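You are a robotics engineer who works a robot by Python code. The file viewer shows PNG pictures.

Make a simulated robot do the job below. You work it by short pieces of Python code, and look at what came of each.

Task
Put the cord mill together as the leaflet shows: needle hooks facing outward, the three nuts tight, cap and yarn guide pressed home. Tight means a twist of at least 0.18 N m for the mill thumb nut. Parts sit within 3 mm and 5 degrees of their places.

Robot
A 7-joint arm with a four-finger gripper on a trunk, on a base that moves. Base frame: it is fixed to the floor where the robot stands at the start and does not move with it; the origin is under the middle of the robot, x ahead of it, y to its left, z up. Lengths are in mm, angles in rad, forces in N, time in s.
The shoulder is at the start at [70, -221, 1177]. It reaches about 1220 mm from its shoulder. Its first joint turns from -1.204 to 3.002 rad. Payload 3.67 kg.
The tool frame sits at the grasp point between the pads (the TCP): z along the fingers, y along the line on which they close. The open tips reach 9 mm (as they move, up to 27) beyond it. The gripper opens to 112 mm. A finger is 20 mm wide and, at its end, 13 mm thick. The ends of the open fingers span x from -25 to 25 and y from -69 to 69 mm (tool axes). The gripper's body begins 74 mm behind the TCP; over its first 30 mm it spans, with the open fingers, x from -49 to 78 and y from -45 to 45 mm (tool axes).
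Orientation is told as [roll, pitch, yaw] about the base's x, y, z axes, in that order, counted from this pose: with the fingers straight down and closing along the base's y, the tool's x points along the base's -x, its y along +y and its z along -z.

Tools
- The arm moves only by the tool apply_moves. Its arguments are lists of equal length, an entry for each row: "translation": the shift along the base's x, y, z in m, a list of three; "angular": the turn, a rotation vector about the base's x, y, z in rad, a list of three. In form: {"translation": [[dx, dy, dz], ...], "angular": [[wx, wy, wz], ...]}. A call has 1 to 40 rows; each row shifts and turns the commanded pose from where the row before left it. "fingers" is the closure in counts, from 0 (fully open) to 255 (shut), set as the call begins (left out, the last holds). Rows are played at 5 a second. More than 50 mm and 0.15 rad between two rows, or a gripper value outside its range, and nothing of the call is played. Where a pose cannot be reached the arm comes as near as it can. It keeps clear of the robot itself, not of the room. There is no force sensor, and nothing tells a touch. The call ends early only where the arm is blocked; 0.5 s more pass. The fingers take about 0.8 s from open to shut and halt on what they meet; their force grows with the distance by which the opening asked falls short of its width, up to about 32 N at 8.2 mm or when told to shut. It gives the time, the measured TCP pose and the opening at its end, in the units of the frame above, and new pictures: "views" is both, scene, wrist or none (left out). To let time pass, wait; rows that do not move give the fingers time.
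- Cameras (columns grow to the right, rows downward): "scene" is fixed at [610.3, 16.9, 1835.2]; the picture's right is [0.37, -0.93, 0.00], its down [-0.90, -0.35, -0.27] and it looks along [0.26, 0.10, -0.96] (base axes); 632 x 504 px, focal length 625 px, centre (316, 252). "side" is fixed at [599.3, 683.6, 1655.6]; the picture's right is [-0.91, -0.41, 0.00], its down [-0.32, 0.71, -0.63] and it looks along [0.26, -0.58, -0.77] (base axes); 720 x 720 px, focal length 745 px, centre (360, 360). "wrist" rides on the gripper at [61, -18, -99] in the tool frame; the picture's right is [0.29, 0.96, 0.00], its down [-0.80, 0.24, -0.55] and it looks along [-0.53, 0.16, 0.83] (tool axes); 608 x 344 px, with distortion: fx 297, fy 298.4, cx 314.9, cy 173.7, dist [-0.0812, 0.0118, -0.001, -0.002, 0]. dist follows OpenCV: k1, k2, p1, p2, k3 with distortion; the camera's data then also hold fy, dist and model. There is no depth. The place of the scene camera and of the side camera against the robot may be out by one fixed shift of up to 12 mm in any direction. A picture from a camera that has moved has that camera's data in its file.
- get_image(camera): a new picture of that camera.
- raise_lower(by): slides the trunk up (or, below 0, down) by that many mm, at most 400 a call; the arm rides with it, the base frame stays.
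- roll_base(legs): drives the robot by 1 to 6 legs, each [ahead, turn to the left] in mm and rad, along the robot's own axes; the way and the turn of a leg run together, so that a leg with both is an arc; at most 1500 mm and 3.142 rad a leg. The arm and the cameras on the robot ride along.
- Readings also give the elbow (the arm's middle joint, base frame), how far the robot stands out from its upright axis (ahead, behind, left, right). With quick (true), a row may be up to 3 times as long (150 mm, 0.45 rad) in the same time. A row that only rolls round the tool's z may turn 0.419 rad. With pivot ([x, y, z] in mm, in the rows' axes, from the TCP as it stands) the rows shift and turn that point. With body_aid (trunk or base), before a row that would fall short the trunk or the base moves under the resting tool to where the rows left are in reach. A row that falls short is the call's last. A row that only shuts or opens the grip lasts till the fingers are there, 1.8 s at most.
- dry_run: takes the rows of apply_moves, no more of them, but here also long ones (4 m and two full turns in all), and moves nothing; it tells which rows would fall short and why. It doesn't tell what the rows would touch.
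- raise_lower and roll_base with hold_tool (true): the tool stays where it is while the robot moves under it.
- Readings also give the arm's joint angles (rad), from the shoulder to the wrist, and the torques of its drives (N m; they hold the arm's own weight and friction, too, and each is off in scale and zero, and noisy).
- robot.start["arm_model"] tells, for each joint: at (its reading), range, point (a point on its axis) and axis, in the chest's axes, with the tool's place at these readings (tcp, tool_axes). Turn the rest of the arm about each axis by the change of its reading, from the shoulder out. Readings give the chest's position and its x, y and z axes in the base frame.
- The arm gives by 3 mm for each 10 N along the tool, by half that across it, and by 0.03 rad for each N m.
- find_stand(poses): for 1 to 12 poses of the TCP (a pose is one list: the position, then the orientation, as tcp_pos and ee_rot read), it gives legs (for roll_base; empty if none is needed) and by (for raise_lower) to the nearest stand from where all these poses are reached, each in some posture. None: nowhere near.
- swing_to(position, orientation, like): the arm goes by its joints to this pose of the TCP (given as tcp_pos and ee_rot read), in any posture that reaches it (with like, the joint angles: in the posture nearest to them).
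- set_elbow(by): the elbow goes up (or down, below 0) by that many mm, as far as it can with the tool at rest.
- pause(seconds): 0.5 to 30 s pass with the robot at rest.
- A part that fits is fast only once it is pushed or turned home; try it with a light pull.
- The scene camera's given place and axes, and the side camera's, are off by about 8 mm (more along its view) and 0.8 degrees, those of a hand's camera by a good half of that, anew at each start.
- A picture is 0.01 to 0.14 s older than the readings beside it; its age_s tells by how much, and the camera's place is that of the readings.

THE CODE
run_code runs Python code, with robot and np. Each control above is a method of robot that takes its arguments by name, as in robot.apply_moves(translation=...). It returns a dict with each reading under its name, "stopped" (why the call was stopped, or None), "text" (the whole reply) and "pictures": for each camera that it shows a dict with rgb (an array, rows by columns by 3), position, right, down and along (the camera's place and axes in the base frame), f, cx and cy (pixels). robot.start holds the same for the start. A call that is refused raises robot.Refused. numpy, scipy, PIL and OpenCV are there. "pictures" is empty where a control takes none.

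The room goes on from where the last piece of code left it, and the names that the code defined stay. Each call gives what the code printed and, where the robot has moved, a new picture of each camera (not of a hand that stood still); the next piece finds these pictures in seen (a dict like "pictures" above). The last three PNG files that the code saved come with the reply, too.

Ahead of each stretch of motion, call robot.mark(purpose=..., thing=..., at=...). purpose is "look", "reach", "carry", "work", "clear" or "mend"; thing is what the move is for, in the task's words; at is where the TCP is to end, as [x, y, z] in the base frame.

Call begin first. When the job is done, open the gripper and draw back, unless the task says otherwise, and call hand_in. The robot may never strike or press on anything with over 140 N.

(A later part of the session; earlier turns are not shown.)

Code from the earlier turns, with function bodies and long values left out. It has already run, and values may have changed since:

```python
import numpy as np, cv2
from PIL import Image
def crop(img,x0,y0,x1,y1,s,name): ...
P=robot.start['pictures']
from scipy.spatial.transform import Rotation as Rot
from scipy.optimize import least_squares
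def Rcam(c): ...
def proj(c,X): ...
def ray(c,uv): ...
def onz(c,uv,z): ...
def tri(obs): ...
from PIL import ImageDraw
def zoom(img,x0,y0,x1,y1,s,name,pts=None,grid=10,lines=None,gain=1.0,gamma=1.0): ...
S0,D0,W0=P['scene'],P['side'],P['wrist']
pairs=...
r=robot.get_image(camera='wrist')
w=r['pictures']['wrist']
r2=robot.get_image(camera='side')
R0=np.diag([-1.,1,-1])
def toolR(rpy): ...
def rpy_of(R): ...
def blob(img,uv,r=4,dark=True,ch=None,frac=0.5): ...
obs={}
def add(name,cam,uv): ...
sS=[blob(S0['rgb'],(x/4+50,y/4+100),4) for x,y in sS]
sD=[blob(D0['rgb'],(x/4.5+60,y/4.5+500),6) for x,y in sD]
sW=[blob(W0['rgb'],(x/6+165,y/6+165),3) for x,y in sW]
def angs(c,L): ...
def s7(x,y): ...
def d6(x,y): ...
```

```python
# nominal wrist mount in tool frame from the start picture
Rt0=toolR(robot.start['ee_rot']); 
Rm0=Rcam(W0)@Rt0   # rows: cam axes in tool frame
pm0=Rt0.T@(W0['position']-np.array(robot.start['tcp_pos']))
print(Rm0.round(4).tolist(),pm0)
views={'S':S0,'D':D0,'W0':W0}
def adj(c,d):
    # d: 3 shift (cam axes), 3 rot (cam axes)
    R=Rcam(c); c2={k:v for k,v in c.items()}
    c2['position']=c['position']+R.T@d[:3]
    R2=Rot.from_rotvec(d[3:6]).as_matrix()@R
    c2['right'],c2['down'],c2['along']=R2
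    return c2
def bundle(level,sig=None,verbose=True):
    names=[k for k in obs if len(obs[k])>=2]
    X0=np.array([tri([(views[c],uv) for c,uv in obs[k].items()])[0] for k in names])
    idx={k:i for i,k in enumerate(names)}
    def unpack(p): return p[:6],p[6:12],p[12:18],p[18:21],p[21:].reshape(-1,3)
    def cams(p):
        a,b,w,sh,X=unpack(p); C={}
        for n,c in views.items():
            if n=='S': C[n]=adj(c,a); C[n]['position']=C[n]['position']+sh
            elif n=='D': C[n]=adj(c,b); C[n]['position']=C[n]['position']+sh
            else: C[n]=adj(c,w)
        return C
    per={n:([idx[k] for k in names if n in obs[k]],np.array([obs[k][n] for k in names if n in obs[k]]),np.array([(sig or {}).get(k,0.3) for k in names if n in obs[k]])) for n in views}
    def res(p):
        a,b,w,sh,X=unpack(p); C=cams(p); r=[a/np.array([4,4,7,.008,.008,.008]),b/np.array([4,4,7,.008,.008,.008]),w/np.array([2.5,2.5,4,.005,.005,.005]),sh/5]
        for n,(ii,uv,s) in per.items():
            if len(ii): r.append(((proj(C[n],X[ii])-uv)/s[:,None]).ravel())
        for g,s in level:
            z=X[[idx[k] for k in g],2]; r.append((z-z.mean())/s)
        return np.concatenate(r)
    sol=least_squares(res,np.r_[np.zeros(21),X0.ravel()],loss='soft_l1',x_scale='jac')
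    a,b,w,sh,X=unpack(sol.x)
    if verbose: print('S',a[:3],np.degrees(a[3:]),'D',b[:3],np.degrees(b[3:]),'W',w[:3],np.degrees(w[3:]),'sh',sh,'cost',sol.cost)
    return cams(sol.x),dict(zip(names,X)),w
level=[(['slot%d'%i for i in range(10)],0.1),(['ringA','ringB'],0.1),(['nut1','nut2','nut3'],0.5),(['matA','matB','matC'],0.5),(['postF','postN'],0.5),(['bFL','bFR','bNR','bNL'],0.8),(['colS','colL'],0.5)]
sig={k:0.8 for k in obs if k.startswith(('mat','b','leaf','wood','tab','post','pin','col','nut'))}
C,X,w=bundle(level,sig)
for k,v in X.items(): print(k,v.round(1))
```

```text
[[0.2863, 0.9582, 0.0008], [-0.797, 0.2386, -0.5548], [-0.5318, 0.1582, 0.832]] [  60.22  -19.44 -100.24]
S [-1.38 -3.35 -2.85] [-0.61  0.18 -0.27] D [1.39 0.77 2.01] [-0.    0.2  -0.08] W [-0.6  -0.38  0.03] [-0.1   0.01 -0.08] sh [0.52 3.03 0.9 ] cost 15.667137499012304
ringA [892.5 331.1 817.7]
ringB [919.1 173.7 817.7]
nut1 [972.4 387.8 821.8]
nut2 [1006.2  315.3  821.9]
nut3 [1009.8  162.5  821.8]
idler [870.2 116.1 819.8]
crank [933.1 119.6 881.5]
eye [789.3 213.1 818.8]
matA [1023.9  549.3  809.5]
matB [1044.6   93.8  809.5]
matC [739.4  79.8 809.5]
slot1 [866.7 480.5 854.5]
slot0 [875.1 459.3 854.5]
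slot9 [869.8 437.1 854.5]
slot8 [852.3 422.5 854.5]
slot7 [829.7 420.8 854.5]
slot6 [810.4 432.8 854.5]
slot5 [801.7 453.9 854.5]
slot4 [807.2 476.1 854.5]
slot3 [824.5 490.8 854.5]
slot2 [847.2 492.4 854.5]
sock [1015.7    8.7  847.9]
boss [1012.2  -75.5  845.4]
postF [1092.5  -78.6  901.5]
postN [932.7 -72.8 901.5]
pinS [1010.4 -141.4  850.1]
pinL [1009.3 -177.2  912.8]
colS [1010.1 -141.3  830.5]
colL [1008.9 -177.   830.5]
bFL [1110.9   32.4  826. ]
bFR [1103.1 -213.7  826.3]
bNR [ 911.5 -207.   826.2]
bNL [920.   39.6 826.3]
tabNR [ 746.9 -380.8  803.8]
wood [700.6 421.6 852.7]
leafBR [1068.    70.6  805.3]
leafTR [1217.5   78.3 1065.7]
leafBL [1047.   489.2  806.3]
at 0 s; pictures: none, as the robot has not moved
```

```python
AM=robot.start['arm_model']; q0=np.array(AM['at']); AP=np.array(AM['point']); AX=np.array(AM['axis']); AX/=np.linalg.norm(AX,axis=1)[:,None]; QR=np.array(AM['range'])
def fk(q,stand=(0,0,0,1176.4),full=False):
    R=np.eye(3); t=np.zeros(3); pts=[]
    for i in range(7):
        pts.append(R@AP[i]+t)
        Ri=Rot.from_rotvec(AX[i]*(q[i]-q0[i])).as_matrix()
        t=t+R@(AP[i]-Ri@AP[i]); R=R@Ri
    p=R@np.array(AM['tcp'])+t; Rt=R@np.array(AM['tool_axes']).T
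    Rb=Rot.from_euler('z',stand[2]).as_matrix(); o=np.array([stand[0],stand[1],stand[3]])
    if full: return Rb@p+o,Rb@Rt,np.array([Rb@x+o for x in pts])
    return Rb@p+o,Rb@Rt
def ik(p,R,qi,stand,wq=0.5):
    def res(q):
        a,b=fk(q,stand); return np.r_[a-p,300*Rot.from_matrix(b@R.T).as_rotvec(),wq*(q-qi)]
    s=least_squares(res,np.clip(qi,QR[:,0]+1e-3,QR[:,1]-1e-3),bounds=(QR[:,0],QR[:,1]))
    return s.x,np.linalg.norm(s.fun[:6])
st=(294,52,0.35,1176.4)
tg={'washer':(954,486,840),'cyl':(838,456,860),'boss':(1012,-75,900),'idler':(870,116,840),'n0':(762,125,900),'n9':(750,395,900),'nut':(1006,315,840)}
for nm,qs in (('asis',q0),('flip',np.array([2.08,.052,1.496,1.873,2.049-np.pi,-1.387,-1.385+np.pi]))):
  for k,p in tg.items():
    q,e=ik(np.array(p,float),toolR([0,0,-0.5]),qs,st); print(nm,k,q,round(e,2),fk(q,st,True)[2][3].round())
print(robot.find_stand(poses=[list(p)+[0,0,0] for p in tg.values()])['text'])
```

```text
asis washer [ 1.72  0.07  1.12  1.39  1.82  1.17 -1.06] 0.0 [ 924.   40. 1240.]
asis cyl [ 1.81  0.1   1.12  1.69  1.77  1.12 -0.8 ] 0.0 [ 921.   26. 1282.]
asis boss [ 1.89  1.18  1.07  2.05  1.59  1.34 -1.45] 0.0 [ 805. -495. 1232.]
asis idler [ 1.8   0.79  1.04  2.22  1.48  1.18 -0.89] 0.0 [ 914. -326. 1248.]
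asis n0 [ 1.87  0.74  1.11  2.43  1.52  1.24 -0.64] 0.0 [ 917. -302. 1281.]
asis n9 [ 1.89  0.16  1.15  1.97  1.75  1.11 -0.59] 0.0 [ 918.   -6. 1327.]
asis nut [ 1.76  0.39  1.08  1.65  1.73  1.15 -1.11] 0.0 [ 951. -123. 1254.]
flip washer [ 1.72  0.07  1.12  1.39 -1.33 -1.17  2.08] 0.0 [ 923.   40. 1240.]
flip cyl [ 1.81  0.1   1.12  1.69 -1.37 -1.12  2.34] 0.0 [ 921.   26. 1282.]
flip boss [ 1.89  1.18  1.07  2.05 -1.56 -1.34  1.69] 0.0 [ 805. -495. 1232.]
flip idler [ 1.8   0.79  1.04  2.22 -1.66 -1.18  2.25] 0.0 [ 914. -326. 1248.]
flip n0 [ 1.87  0.74  1.11  2.43 -1.62 -1.24  2.5 ] 0.0 [ 917. -302. 1281.]
flip n9 [ 1.89  0.16  1.15  1.97 -1.4  -1.11  2.55] 0.0 [ 918.   -6. 1327.]
flip nut [ 1.76  0.39  1.08  1.65 -1.41 -1.15  2.03] 0.0 [ 951. -123. 1254.]
legs: [[0.0, 0.197], [382.4, 0.0], [0.0, -0.197]]
by: 0.0
at 0 s; pictures: scene, wrist, side
```

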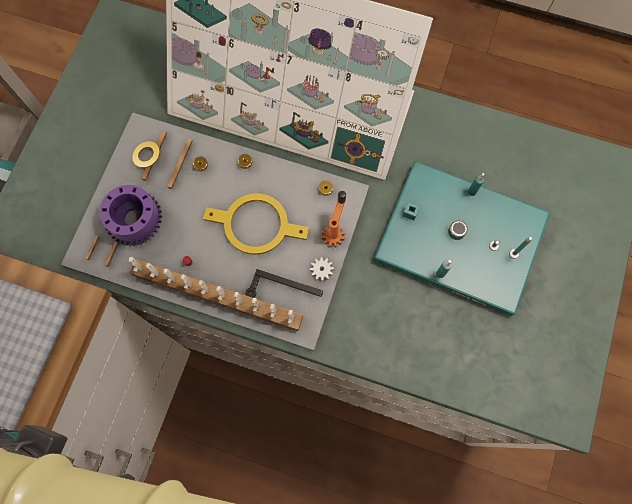

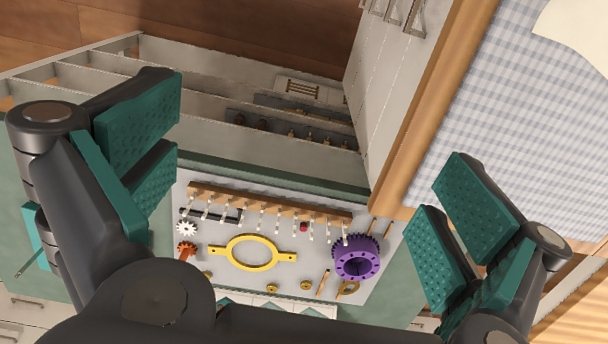

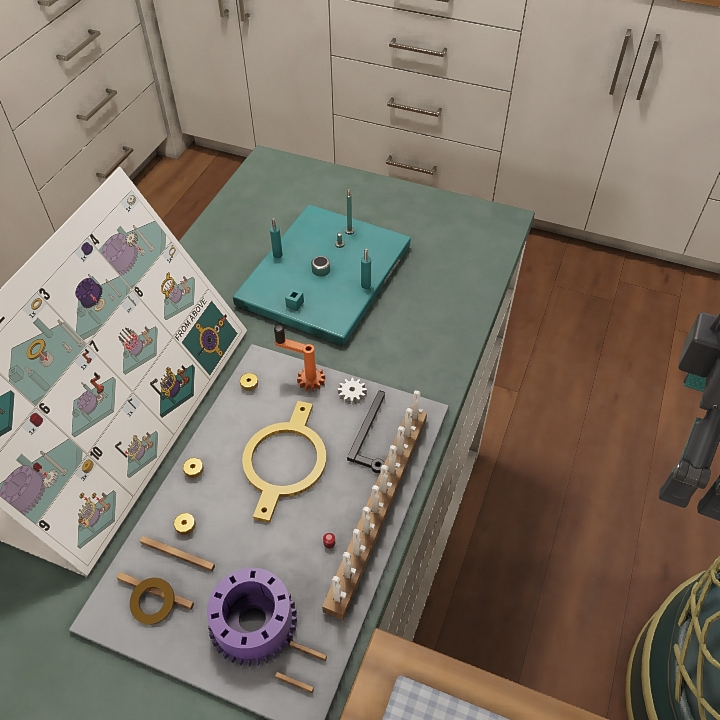

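```python
LOG=[]; last=robot.start
def keep(r,name=None):
    global last
    last=r
    d={k:r.get(k) for k in ('time_s','tcp_pos','ee_rot','grip_width','joint angles','joint torques','elbow','chest position','chest axes','stopped')}
    LOG.append((name,d)); return d
def show(r):
    print('t',r['time_s'],'tcp',r['tcp_pos'],'rot',r['ee_rot'],'w',r['grip_width'],'stopped',r['stopped']); print('  q',r['joint angles'],'tau',r['joint torques'],'chest',r['chest position'])
robot.mark(purpose='reach',thing='washer',at=[954,486,840])
r=robot.roll_base(legs=[[250,0.35]]); keep(r,'roll'); print(r['text'])
```

```text
time_s: 2.1
tcp_pos: [594.0, 454.5, 1135.4]
ee_rot: [0.001, 0.0, 0.358]
grip_width: 112.2
joint angles: [2.08, 0.052, 1.496, 1.873, 2.049, 1.388, -1.384]
joint torques: [38.47, 5.71, 18.2, -9.48, 0.31, -0.1, 0.5]
elbow: [812.0, 30.5, 1427.5]
trunk travel left (down, up): [-625.0, 215.0]
robot x, y, heading: [245.2, 42.3, 0.359]
stands out: [615.0, 280.0, 339.0, 300.0]
chest position: [244.5, 43.6, 1176.4]
chest axes: [[0.9362, 0.3515, -0.0012], [-0.3515, 0.9362, -0.0003], [0.001, 0.0007, 1.0]]
at 2 s; pictures: scene, wrist, side
```

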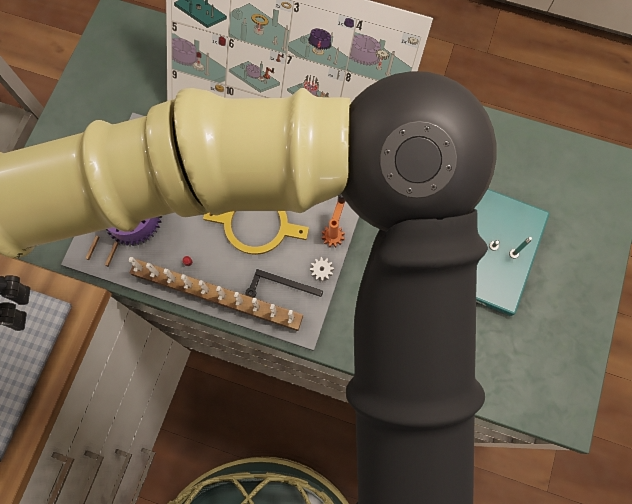

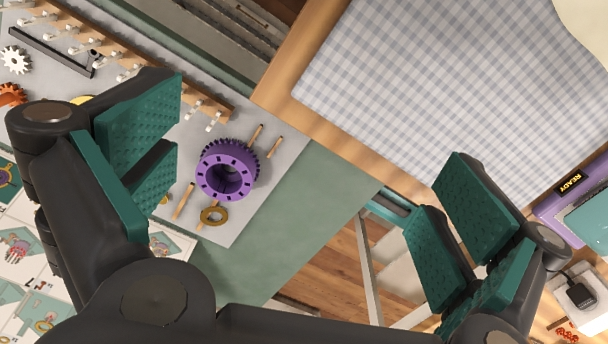

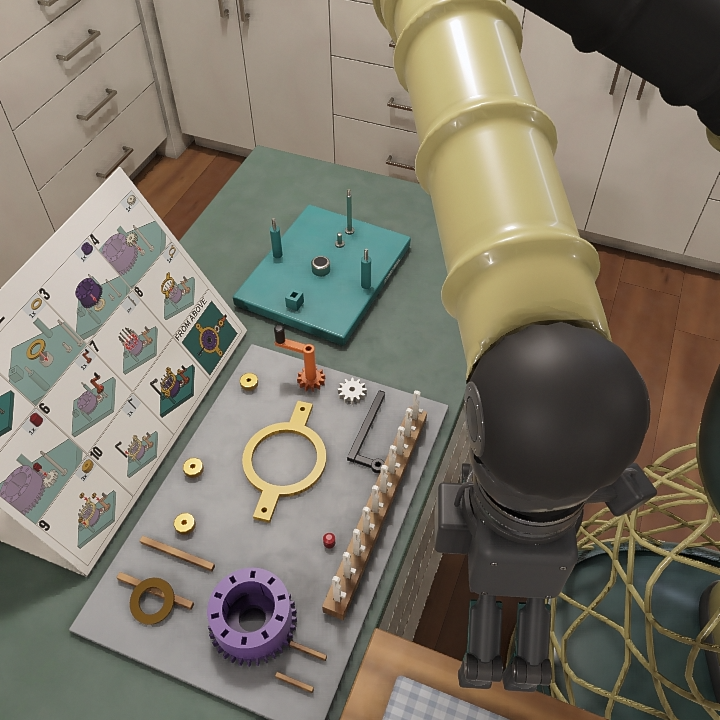

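```python
from scipy.spatial.transform import Slerp
from scipy.interpolate import CubicSpline
WV={}   # wrist views: name -> dict(pic, tcp, R, w)
def addview(name,pic,r):
    WV[name]=dict(pic=pic,p=np.array(r['tcp_pos'],float),R=toolR(r['ee_rot']),w=r['grip_width'],q=np.array(r['joint angles']))
    views[name]=pic
addview('W0',W0,robot.start); addview('W1',seen['wrist'],last)
CMD=dict(p=np.array(last['tcp_pos'],float),R=toolR(last['ee_rot']))
def path_rows(p0,Rs,wps,vmax=42,wmax=0.14,rad=25,nmin=1,ease=True):
    # wps: list of (p,R); corners are rounded; returns lists of absolute poses
    Ps=[np.array(p0,float)]+[np.array(w[0],float) for w in wps]; Rr=[Rs]+[w[1] for w in wps]
    dp=[];dr=[]
    for i in range(len(wps)):
        dp.append(np.linalg.norm(Ps[i+1]-Ps[i])); dr.append(np.linalg.norm(Rot.from_matrix(Rr[i+1]@Rr[i].T).as_rotvec()))
    T=np.array([max(a/vmax,b/wmax,1e-3) for a,b in zip(dp,dr)]); Tc=np.r_[0,np.cumsum(T)]
    sl=Slerp(Tc,Rot.from_matrix(np.array(Rr))); Ps=np.array(Ps)
    def pos(t):
        p=np.array([np.interp(t,Tc,Ps[:,k]) for k in range(3)])
        for i in range(1,len(Ps)-1):
            v1=(Ps[i]-Ps[i-1])/T[i-1]; v2=(Ps[i+1]-Ps[i])/T[i]
            h=min(rad/max(np.linalg.norm(v1),np.linalg.norm(v2),1e-6),T[i-1]/2,T[i]/2)
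            if abs(t-Tc[i])<h: p=p+(v2-v1)*(h-abs(t-Tc[i]))**2/(4*h)
        return p
    tot=Tc[-1]; n=max(nmin,int(np.ceil(tot+(1.0 if ease and tot>1.5 else 0))))
    w=np.ones(n)
    if ease and n>=3 and tot>1.5: w[0]=w[-1]=0.5
    ts=np.minimum(np.cumsum(w)/w.sum()*tot,tot)
    return [pos(t) for t in ts],[sl(t).as_matrix() for t in ts]
def to_rows(ps,Rs):
    p=CMD['p'];R=CMD['R'];tr=[];an=[]
    for a,b in zip(ps,Rs):
        tr.append(((a-p)/1000).tolist()); an.append(Rot.from_matrix(b@R.T).as_rotvec().tolist()); p,R=a,b
    return tr,an
def play(ps,Rs,fingers=None,name=None,views_='wrist',quiet=False):
    for i in range(0,len(ps),40):
        tr,an=to_rows(ps[i:i+40],Rs[i:i+40]); kw={}
        if fingers is not None and i==0: kw['fingers']=int(fingers)
        if name and i+40>=len(ps): kw['views']=views_
        r=robot.apply_moves(translation=tr,angular=an,**kw)
        CMD['p']=np.array(ps[i:i+40][-1]);CMD['R']=Rs[i:i+40][-1]; keep(r,name)
        if r['stopped']: print('STOPPED',r['text']); break
    e=np.array(r['tcp_pos'])-CMD['p']; er=Rot.from_matrix(toolR(r['ee_rot'])@CMD['R'].T).as_rotvec()
    if not quiet: show(r)
    print('  err',e.round(2),(er*1000).round(1),'mrad','w',r['grip_width'])
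    if name and 'wrist' in r['pictures']: addview(name,r['pictures']['wrist'],r)
    return r
def go(wps,fingers=None,name=None,dry=False,quiet=False,**kw):
    ps,Rs=path_rows(CMD['p'],CMD['R'],wps,**kw)
    if dry:
        tr,an=to_rows(ps,Rs); print(robot.dry_run(translation=tr,angular=an)['text']); return
    return play(ps,Rs,fingers,name,quiet=quiet)
def Rz(a): return Rot.from_euler('z',a).as_matrix()
def Rx(a): return Rot.from_euler('x',a).as_matrix()
def Ry(a): return Rot.from_euler('y',a).as_matrix()
def yawR(a): return Rz(a)@R0
go([((810,480,1010),yawR(-0.6)),((954,512,930),Rx(-0.22)@yawR(-np.pi/2))],dry=True)
r=go([((810,480,1010),yawR(-0.6))],fingers=115,name='W2')
```

```text
every row is in reach
t 4.2 tcp [808.0, 479.1, 1008.3] rot [-0.005, 0.0, -0.601] w 61.9 stopped None
  q [1.967, 0.091, 1.201, 1.593, 1.983, 1.258, -0.82] tau [47.49, 3.67, 18.4, -8.33, -0.01, -0.19, 0.53] chest [243.1, 43.7, 1178.1]
  err [-2.  -0.9 -1.7] [-4.1  2.8 -1. ] mrad w 61.9
at 4 s; pictures: scene, wrist, side
```

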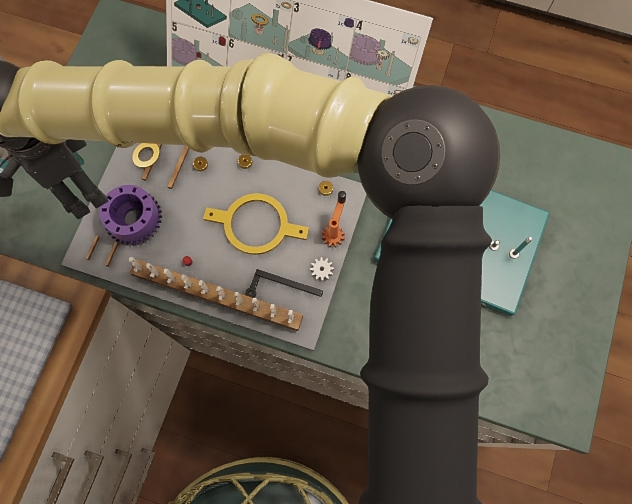

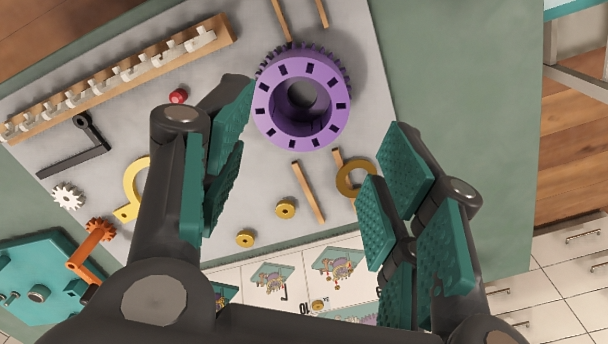

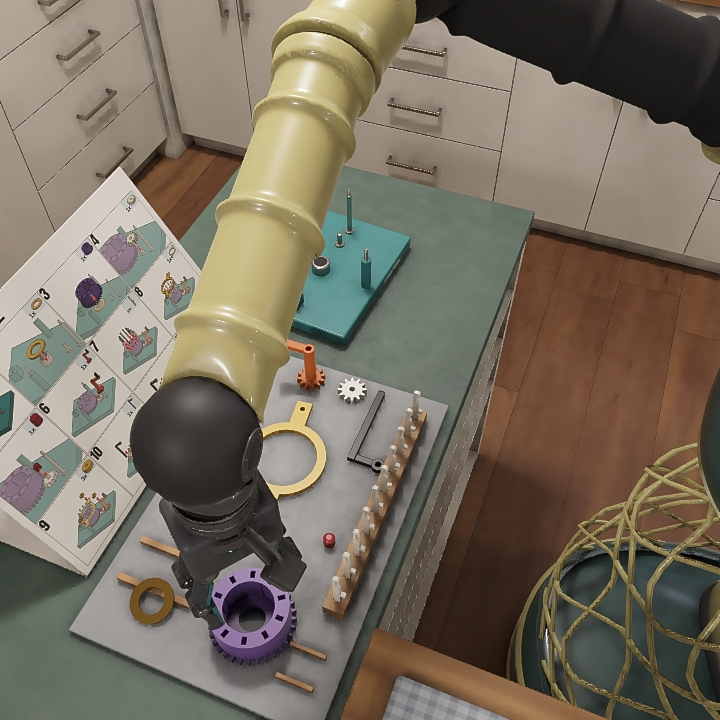

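```python
print(last['text'])
def wcam(n): return adj(views[n],w)
def mountof(n):
    v=WV[n]; c=v['pic']; return v['R'].T@(c['position']-v['p']), Rcam(c)@v['R']
for n in WV:
    a,b=mountof(n); print(n,a,Rot.from_matrix(b@Rm0.T).as_rotvec()*1000)
allX=np.array(list(X.values()))
zoom(views['W2']['rgb'],0,0,608,344,2.5,'a.png',pts=proj(wcam('W2'),allX),grid=50)
zoom(views['W1']['rgb'],0,0,320,280,4,'b.png',pts=proj(wcam('W1'),allX),grid=20)
```

```text
time_s: 4.2
tcp_pos: [808.0, 479.1, 1008.3]
ee_rot: [-0.005, 0.0, -0.601]
grip_width: 61.9
joint angles: [1.967, 0.091, 1.201, 1.593, 1.983, 1.258, -0.82]
joint torques: [47.49, 3.67, 18.4, -8.33, -0.01, -0.19, 0.53]
elbow: [846.0, 20.4, 1363.7]
joints allow a turn about the tool's z of: [3.84, -2.269]
trunk travel left (down, up): [-625.0, 215.0]
robot x, y, heading: [242.3, 42.1, 0.359]
stands out: [738.0, 280.0, 300.0, 313.0]
chest position: [243.1, 43.7, 1178.1]
chest axes: [[0.9361, 0.3518, -0.0001], [-0.3518, 0.9361, 0.0001], [0.0001, -0.0001, 1.0]]
W0 [  60.22  -19.44 -100.24] [0. 0. 0.]
W1 [  60.66  -18.2  -101.02] [-0.93  0.17 -0.29]
W2 [  60.68  -18.11 -101.71] [-2.22 -2.86  2.92]
at 4 s; pictures: a.png, b.png
```

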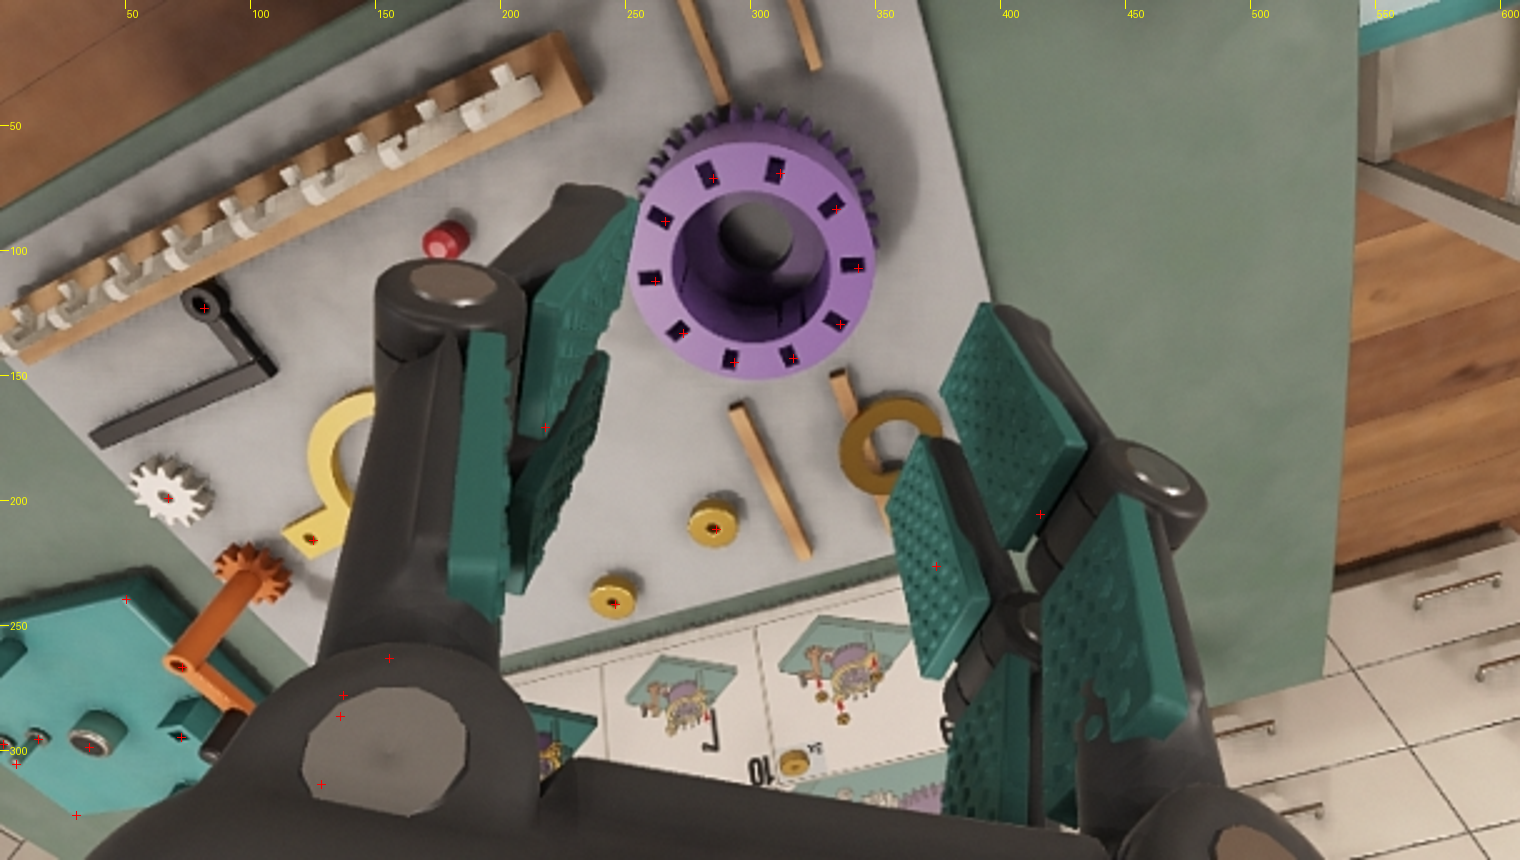

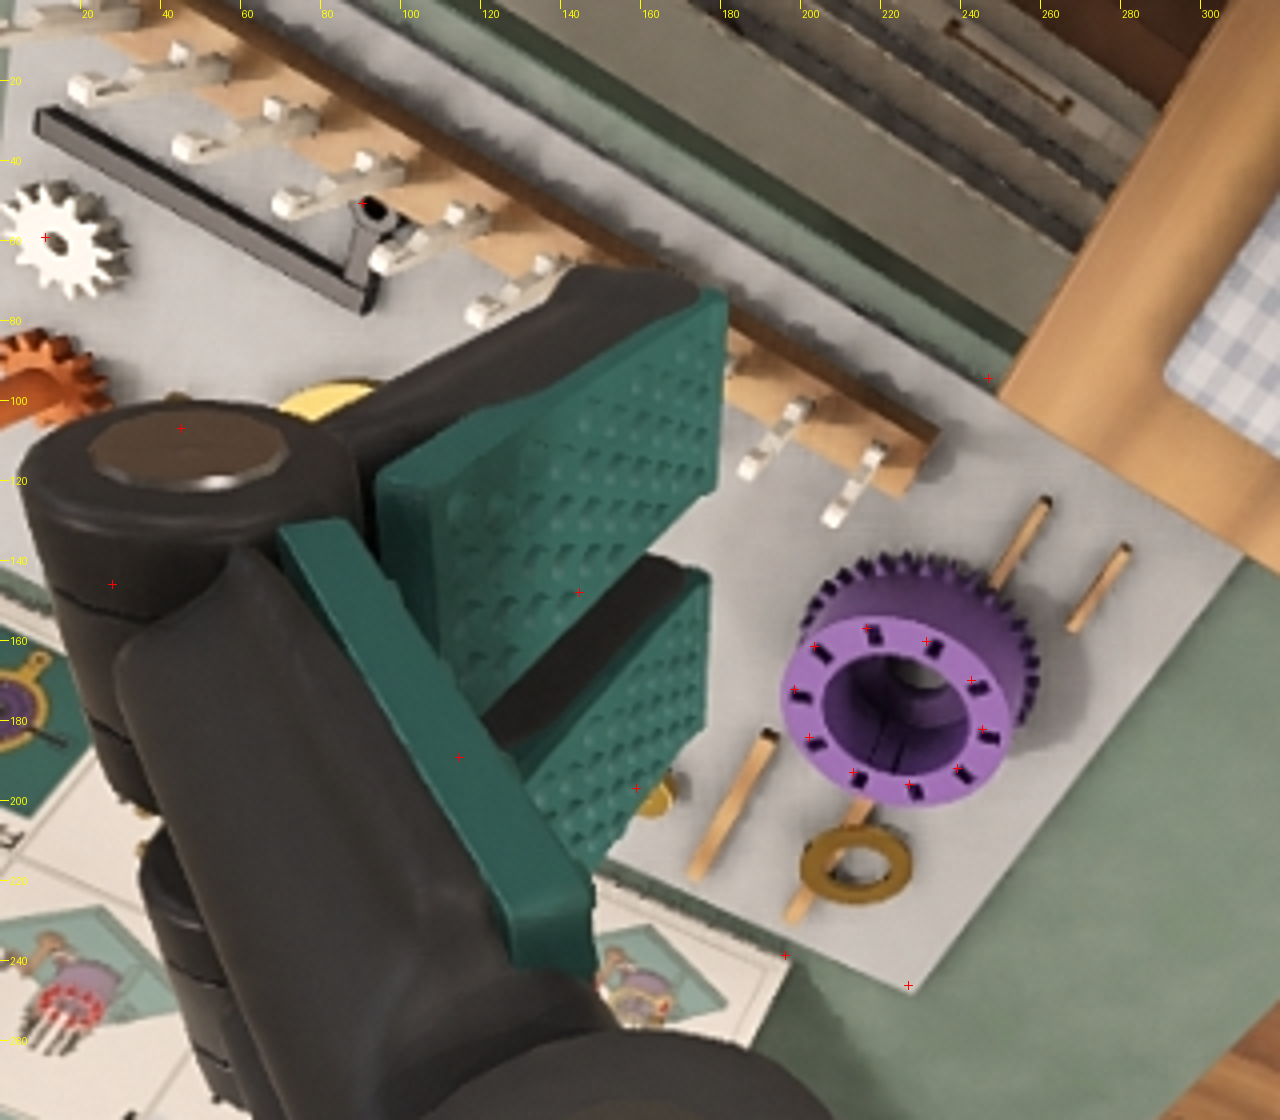

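```python
def blob2(img,uv,r=6,up=4,ch=None,dark=True,lev=0.5):
    # centroid of the dark connected patch nearest uv
    g=img.astype(np.float32).mean(2) if ch is None else img[...,ch].astype(np.float32)
    u,v=uv; x0,y0=int(round(u-r)),int(round(v-r))
    if x0<0 or y0<0 or x0+2*r>g.shape[1] or y0+2*r>g.shape[0]: return None
    s=cv2.resize(g[y0:y0+2*r,x0:x0+2*r],None,fx=up,fy=up,interpolation=cv2.INTER_LINEAR)
    if not dark: s=-s
    yy,xx=(np.mgrid[0:s.shape[0],0:s.shape[1]]+.5)/up; xx=xx+x0; yy=yy+y0
    d2=(xx-u)**2+(yy-v)**2; m=d2<(0.6*r)**2
    lo=np.percentile(s[m],6); hi=np.percentile(s,65)
    b=(s<lo+(hi-lo)*lev).astype(np.uint8); n,lab=cv2.connectedComponents(b,connectivity=4)
    if n<2: return None
    cnt=np.bincount(lab[m],minlength=n); cnt[0]=0; k=cnt.argmax(); mm=lab==k
    if mm[0].any() or mm[-1].any() or mm[:,0].any() or mm[:,-1].any(): return None
    return np.array([xx[mm].mean(),yy[mm].mean()])
def track(view,names,r=6,cam=None,off=(0,0),**kw):
    c=cam or wcam(view); out={}
    for k in names:
        uv=proj(c,X[k])[0]+off; b=blob2(views[view]['rgb'],uv,r,**kw)
        if b is not None: add(k,view,b); out[k]=(b-uv).round(1)
        else: out[k]=None
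    print(view,out)
slots=['slot%d'%i for i in range(10)]
track('W1',slots,5,off=(2,1.5)); track('W2',slots,8,off=(-2,-1))
track('W2',['nut1','nut2','idler','ringB','crank'],4,off=(-1,-.5)); track('W1',['idler'],5,off=(3,2))
add('matA','W1',(912/4,993/4)); add('wood','W1',(1001/4,398/4)); add('sock','W2',blob(views['W2']['rgb'],(178/2.5,736/2.5),4)); add('boss','W2',(93/2.5,740/2.5))
from scipy.sparse import lil_matrix
def bundle(level,sig=None,verbose=True,sv=(0.5,0.002)):
    global w
    names=[k for k in obs if len(obs[k])>=2]
    X0=np.array([X[k] if k in X else tri([(CAM.get(c,views[c]),uv) for c,uv in obs[k].items()])[0] for k in names])
    idx={k:i for i,k in enumerate(names)}
    per={n:([idx[k] for k in names if n in obs[k]],np.array([obs[k][n] for k in names if n in obs[k]]),np.array([(sig or {}).get(k,0.3) for k in names if n in obs[k]])) for n in views}
    per={n:v for n,v in per.items() if len(v[0])}
    wn=[n for n in per if n not in('S','D')]; nw=len(wn)
    def unpack(p): return p[:6],p[6:12],p[12:18],p[18:21],p[21:21+6*nw].reshape(-1,6),p[21+6*nw:].reshape(-1,3)
    def cams(p):
        a,b,w,sh,dv,X=unpack(p); C={}
        for n,d in(('S',a),('D',b)): C[n]=adj(views[n],d); C[n]['position']=C[n]['position']+sh
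        for n,d in zip(wn,dv): C[n]=adj(views[n],w+d)
        return C
    def res(p):
        a,b,w,sh,dv,X=unpack(p); C=cams(p); r=[a/np.array([4,4,7,.008,.008,.008]),b/np.array([4,4,7,.008,.008,.008]),w/np.array([2.5,2.5,4,.005,.005,.005]),sh/5,(dv/np.array([sv[0]]*3+[sv[1]]*3)).ravel()]
        for n,(ii,uv,s) in per.items():
            e=((proj(C[n],X[ii])-uv)/s[:,None]).ravel(); r.append(np.sign(e)*np.sqrt(8*(np.sqrt(1+e*e/4)-1)))
        for g,s in level:
            z=X[[idx[k] for k in g if k in idx],2]; r.append((z-z.mean())/s)
        return np.concatenate(r)
    sol=least_squares(res,np.r_[np.zeros(21+6*nw),X0.ravel()],x_scale='jac',max_nfev=25)
    a,b,w,sh,dv,XX=unpack(sol.x); CAM.update(cams(sol.x)); X.update(dict(zip(names,XX)))
    cov=np.linalg.inv(sol.jac.T@sol.jac); sd=np.sqrt(np.diag(cov))
    if verbose:
        print('S',a[:3],np.degrees(a[3:]),'D',b[:3],np.degrees(b[3:]),'sh',sh,'cost',sol.cost,len(sol.fun))
        print('W',w[:3],w[3:]*1000,'sd',sd[12:15],sd[15:18]*1000)
        for n,d in zip(wn,dv):
            ii,uv,s=per[n]; print(n,d[:3],d[3:]*1000,'rms',np.sqrt(((proj(CAM[n],XX[ii])-uv)**2).mean()).round(2),len(ii))
CAM=dict(C)
bundle(level,sig)
for k in ['slot0','ringA','nut1','matA','boss']: print(k,X[k])
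zoom(views['W1']['rgb'],190,190,240,235,20,'a.png',grid=5)
zoom(D0['rgb'],110,565,200,632,14,'b.png',grid=5)
zoom(S0['rgb'],125,125,180,185,18,'c.png',grid=5)
```

```text
W1 {'slot0': array([-0.4,  0.4]), 'slot1': array([-0.3,  0.4]), 'slot2': array([-0.4,  0.3]), 'slot3': array([-0.1,  0.5]), 'slot4': array([-0.1,  0.5]), 'slot5': array([-0. ,  0.5]), 'slot6': array([0.1, 0.4]), 'slot7': array([-0.1,  0.3]), 'slot8': array([-0.2,  0.4]), 'slot9': array([-0.2,  0.4])}
W2 {'slot0': array([0.2, 0.1]), 'slot1': array([-0.1, -0.2]), 'slot2': array([-0.2, -0.3]), 'slot3': array([-0.2, -0.4]), 'slot4': array([-0.3, -0.5]), 'slot5': array([-0.2, -0.4]), 'slot6': array([-0.2, -0.3]), 'slot7': array([ 0.1, -0.2]), 'slot8': array([ 0.1, -0. ]), 'slot9': array([ 0.1, -0.2])}
W2 {'nut1': array([-0.3,  0. ]), 'nut2': array([-0.1, -0.2]), 'idler': None, 'ringB': array([-0.3, -0.1]), 'crank': None}
W1 {'idler': array([-0. , -0.4])}
S [-2.11 -3.09 -4.19] [-0.49  0.24 -0.31] D [2.68 1.33 0.64] [ 0.08  0.15 -0.05] sh [-1.83  4.11  1.81] cost 29.215311120065042 307
W [ 1.63 -2.89 -3.61] [-4.76 -1.12 -1.47] sd [1.55 1.86 2.72] [2.39 2.42 2.8 ]
W0 [ 0.12  0.07 -0.09] [ 1.02 -1.09 -0.52] rms 0.26 17
W1 [-0.18 -0.26  0.04] [-2.    0.22  1.18] rms 0.34 13
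W2 [ 0.12  0.07 -0.  ] [ 0.22  0.69 -0.9 ] rms 0.16 15
slot0 [870.13 461.66 855.01]
ringA [887.43 333.3  817.72]
nut1 [967.58 390.1  821.85]
matA [1019.03  551.75  809.65]
boss [1008.85  -75.32  839.86]
at 4 s; pictures: a.png, b.png, c.png
```

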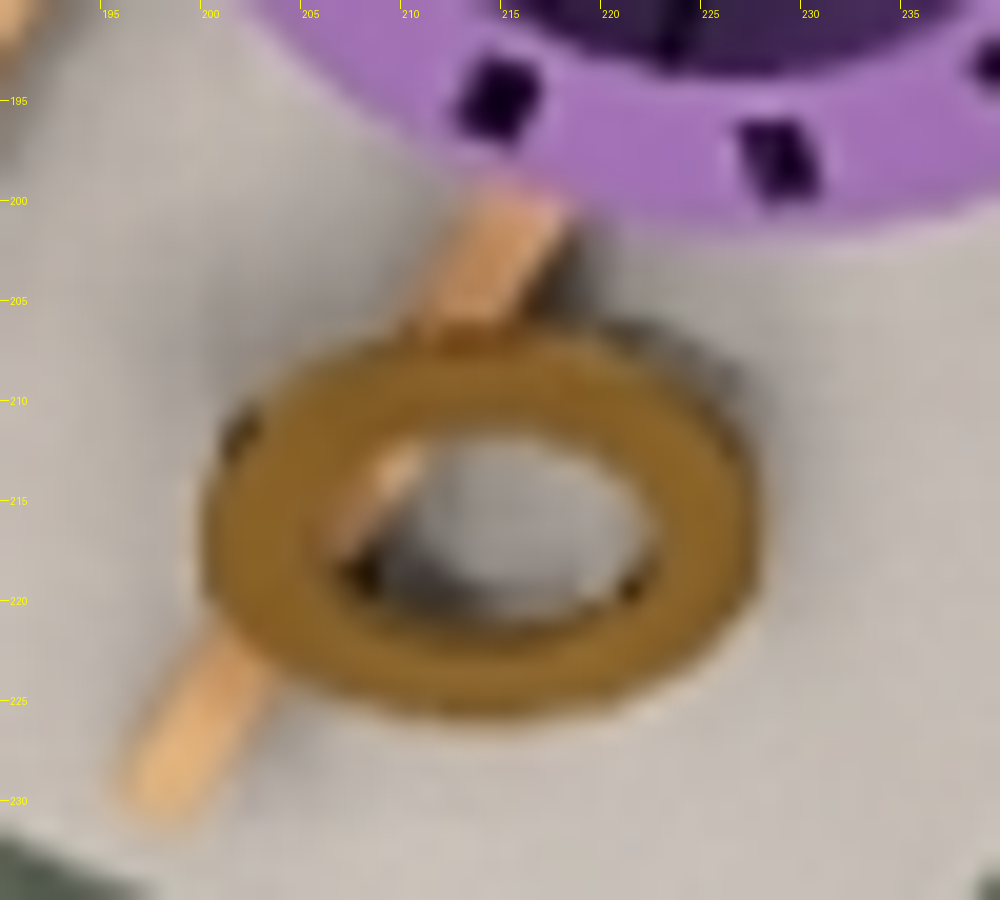

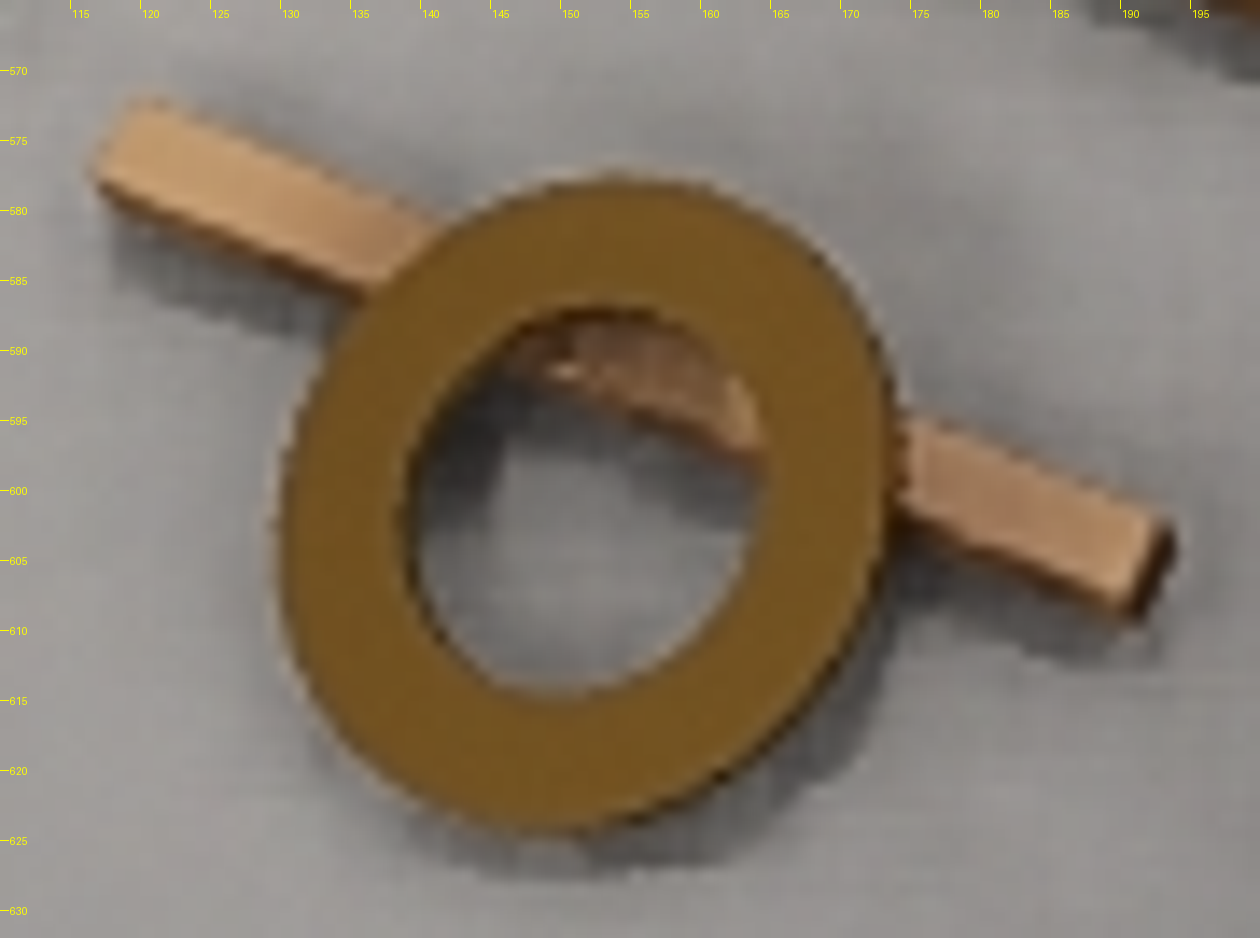

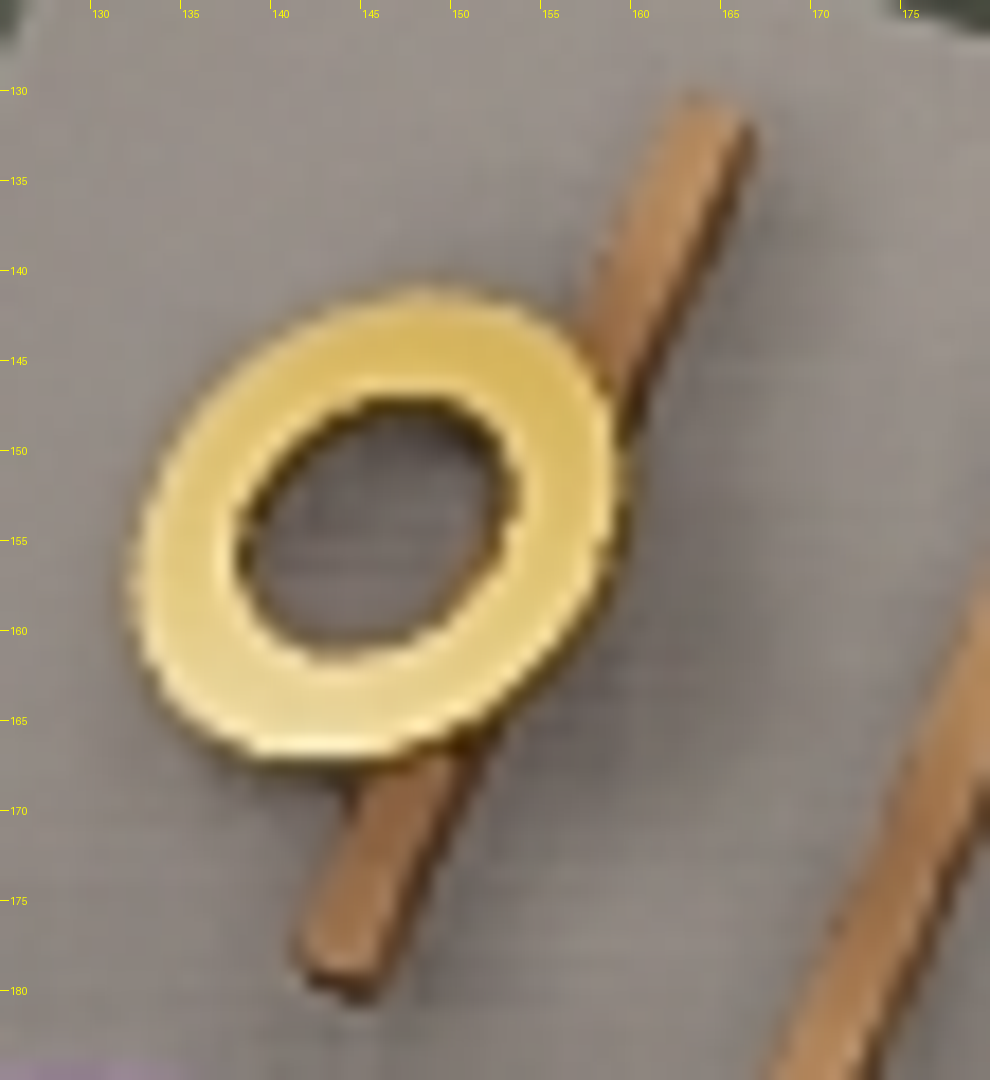

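```python
del obs['boss']['W2']; bundle(level,sig,verbose=False)
def circ(c,r,n=(0,0,1),N=120):
    n=np.array(n,float); n/=np.linalg.norm(n); a=np.cross(n,[0,1,0.001] if abs(n[1])<0.9 else [1,0,0]); a/=np.linalg.norm(a); b=np.cross(n,a); t=np.linspace(0,2*np.pi,N+1)
    return np.array(c)+r*(np.cos(t)[:,None]*a+np.sin(t)[:,None]*b)
def plane_r(cam,uv,c,n):
    o,d=ray(cam,uv); p=o+d*((c-o)@n)/(d@n); return np.linalg.norm(p-c)
Dout=[(x/14+110,y/14+565) for x,y in [(620,178),(500,198),(400,262),(320,365),(281,480),(282,610),(330,730),(430,808),(550,833),(680,800),(780,722),(855,620),(892,490),(885,385),(830,272),(730,198)]]
Sout=[(x/18+125,y/18+125) for x,y in [(430,290),(320,315),(230,375),(165,460),(132,570),(160,690),(240,747),(340,760),(470,730),(570,640),(613,540),(612,420),(545,328)]]
Din=[(x/14+110,y/14+565) for x,y in [(600,308),(500,335),(425,420),(400,520),(430,625),(540,695),(660,665),(740,580),(768,470),(740,375),(680,322)]]
Sin=[(x/18+125,y/18+125) for x,y in [(410,397),(310,425),(250,495),(237,560),(270,635),(340,660),(440,630),(500,560),(520,490),(490,420)]]
def resw(p):
    c=p[:3]; n=np.array([p[3],p[4],1]); n/=np.linalg.norm(n)
    return [plane_r(CAM[v],uv,c,n)-p[k] for v,L,k in(('D',Dout,5),('S',Sout,5),('D',Din,6),('S',Sin,6)) for uv in L]
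s=least_squares(resw,[950,488,816,0,0.2,24,14]); print(s.x,np.std(s.fun)); WASH=s.x
for nm,a,b in [('stickFarL',(683/18+125,92/18+125),(95/14+110,178/14+565)),('stickNearL',(298/18+125,960/18+125),(1122/14+110,600/14+565)),('stickNearR',(372/18+125,985/18+125),(1160/14+110,520/14+565))]:
    print(nm,tri([(CAM['S'],a),(CAM['D'],b)]))
print(X['matA'],X['boss'])
```

```text
[948.96 488.25 819.67  -0.02   0.21  26.03  15.16] 0.3432838325758325
stickFarL (array([1003.9 ,  481.29,  816.76]), [0.5882401242644032, 0.5882401242644714])
stickNearL (array([905.03, 476.64, 816.7 ]), [0.04912928789958911, 0.04912928789958117])
stickNearR (array([905.96, 469.31, 815.37]), [0.3618984963556426, 0.3618984963554377])
[1018.9   551.69  809.73] [1007.13  -73.79  844.93]
at 4 s; pictures: none, as the robot has not moved
```

```python
nW=np.array([WASH[3],WASH[4],1]); nW/=np.linalg.norm(nW)
def tilt_to(n,yaw):
    n=np.array(n,float); n/=np.linalg.norm(n); ax=np.cross([0,0,1],n); s=np.linalg.norm(ax)
    return (Rot.from_rotvec(ax/s*np.arcsin(s)).as_matrix() if s>1e-9 else np.eye(3))@yawR(yaw)
RW=tilt_to(nW,-np.pi/2+0.05)
r=go([(WASH[:3]+nW*140+[-20,0,0],tilt_to(nW,-1.4)),(WASH[:3]+nW*75,RW)],name='W3')
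zoom(views['W3']['rgb'],0,0,608,344,2.5,'a.png',pts=proj(wcam('W3'),np.array(list(X.values()))),grid=50,lines=[proj(wcam('W3'),circ(WASH[:3],WASH[5],nW))])
```

```text
t 6.4 tcp [945.6, 501.9, 892.0] rot [0.014, -0.204, -1.52] w 61.9 stopped None
  q [1.829, -0.099, 0.962, 1.129, 2.056, 1.344, -0.216] tau [52.63, 2.37, 14.43, -10.48, 0.2, 0.25, 0.51] chest [242.6, 43.9, 1178.1]
  err [-1.57 -1.59 -1.09] [1.6 0.1 2.2] mrad w 61.9
at 6 s; pictures: scene, wrist, side, a.png
```

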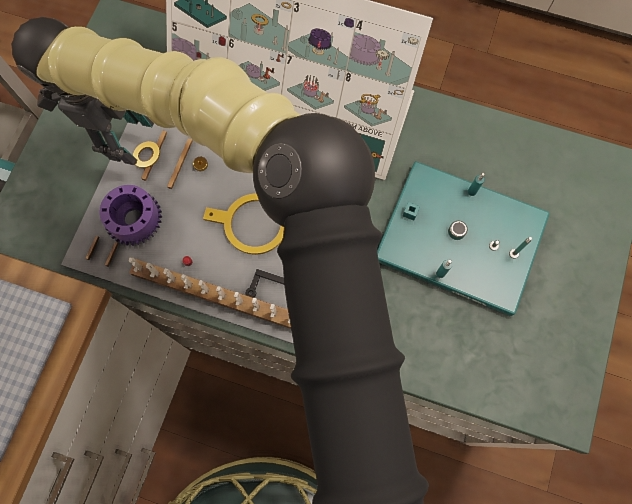

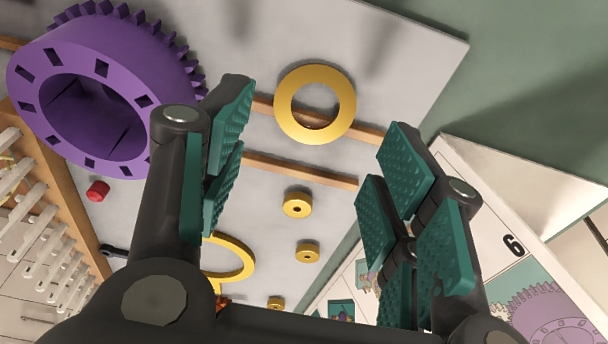

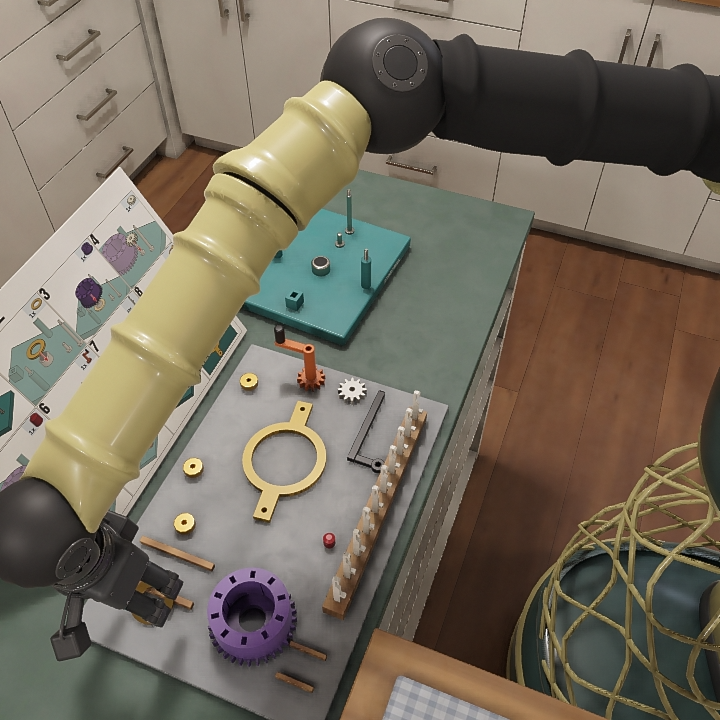

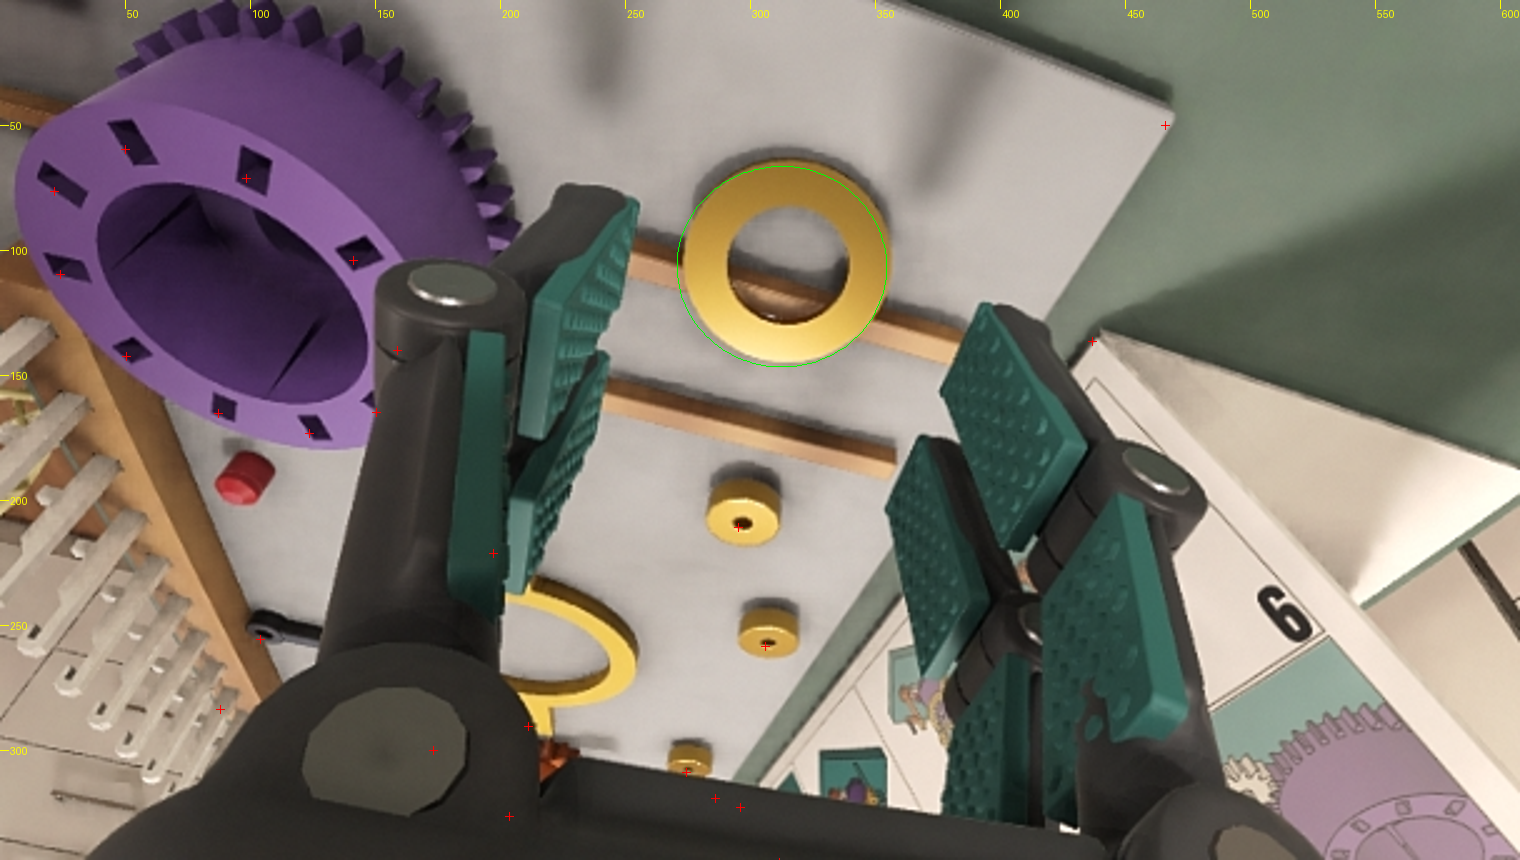

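```python
track('W3',['slot2','slot3','slot4','slot1'],16,off=(3,-3)); track('W3',['slot5','slot6','slot7','slot8'],10,off=(2.5,-2))
track('W3',['nut1','nut2'],7,off=(1.5,-1.5))
add('matA','W3',(1175/2.5,116/2.5))
bundle(level,sig)
for k in ['slot0','ringA','nut1','matA','boss']: print(k,X[k])
def side_by(ims,name):
    W=sum(i.width for i in ims);H=max(i.height for i in ims); o=Image.new('RGB',(W,H)); x=0
    for i in ims: o.paste(i,(x,0)); x+=i.width
    o.save(name)
side_by([zoom(views['W3']['rgb'],195,60,275,200,8,None,gamma=0.7),zoom(views['W3']['rgb'],345,105,425,245,8,None,gamma=0.7)],'a.png')
side_by([zoom(views['W1']['rgb'],125,55,205,195,8,None,gamma=0.7),zoom(views['W0']['rgb'],395,135,475,275,8,None,gamma=0.7)],'b.png')
```

```text
W3 {'slot2': array([ 0.1, -0.2]), 'slot3': array([0.1, 0.1]), 'slot4': array([-0.1,  0.2]), 'slot1': array([-0.4,  0.1])}
W3 {'slot5': array([ 0. , -0.8]), 'slot6': array([-0.1, -0.6]), 'slot7': array([-0.3, -0.5]), 'slot8': array([-0.3, -0.4])}
W3 {'nut1': array([ 0.4, -0.1]), 'nut2': array([-0.2, -0.2])}
S [-1.78 -2.82 -4.41] [-0.52  0.23 -0.31] D [ 2.41  1.4  -0.24] [ 0.12  0.18 -0.06] sh [-1.82  3.98  2.08] cost 28.65906694206426 333
W [ 1.93 -2.88 -2.67] [-5.15 -0.95 -1.5 ] sd [1.05 1.76 2.31] [1.89 2.12 2.41]
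W0 [ 0.09 -0.   -0.14] [ 0.56 -0.73 -0.49] rms 0.27 17
W1 [-0.24 -0.3   0.08] [-2.06  0.21  1.23] rms 0.34 13
W2 [0.3  0.04 0.15] [ 0.01 -0.45 -1.21] rms 0.08 14
W3 [-0.08  0.15 -0.12] [0.67 0.82 0.23] rms 0.1 11
slot0 [871.22 462.11 853.04]
ringA [888.57 333.42 815.64]
nut1 [969.   390.35 819.82]
matA [1021.09  552.98  807.02]
boss [1008.72  -74.83  842.71]
at 6 s; pictures: a.png, b.png
```

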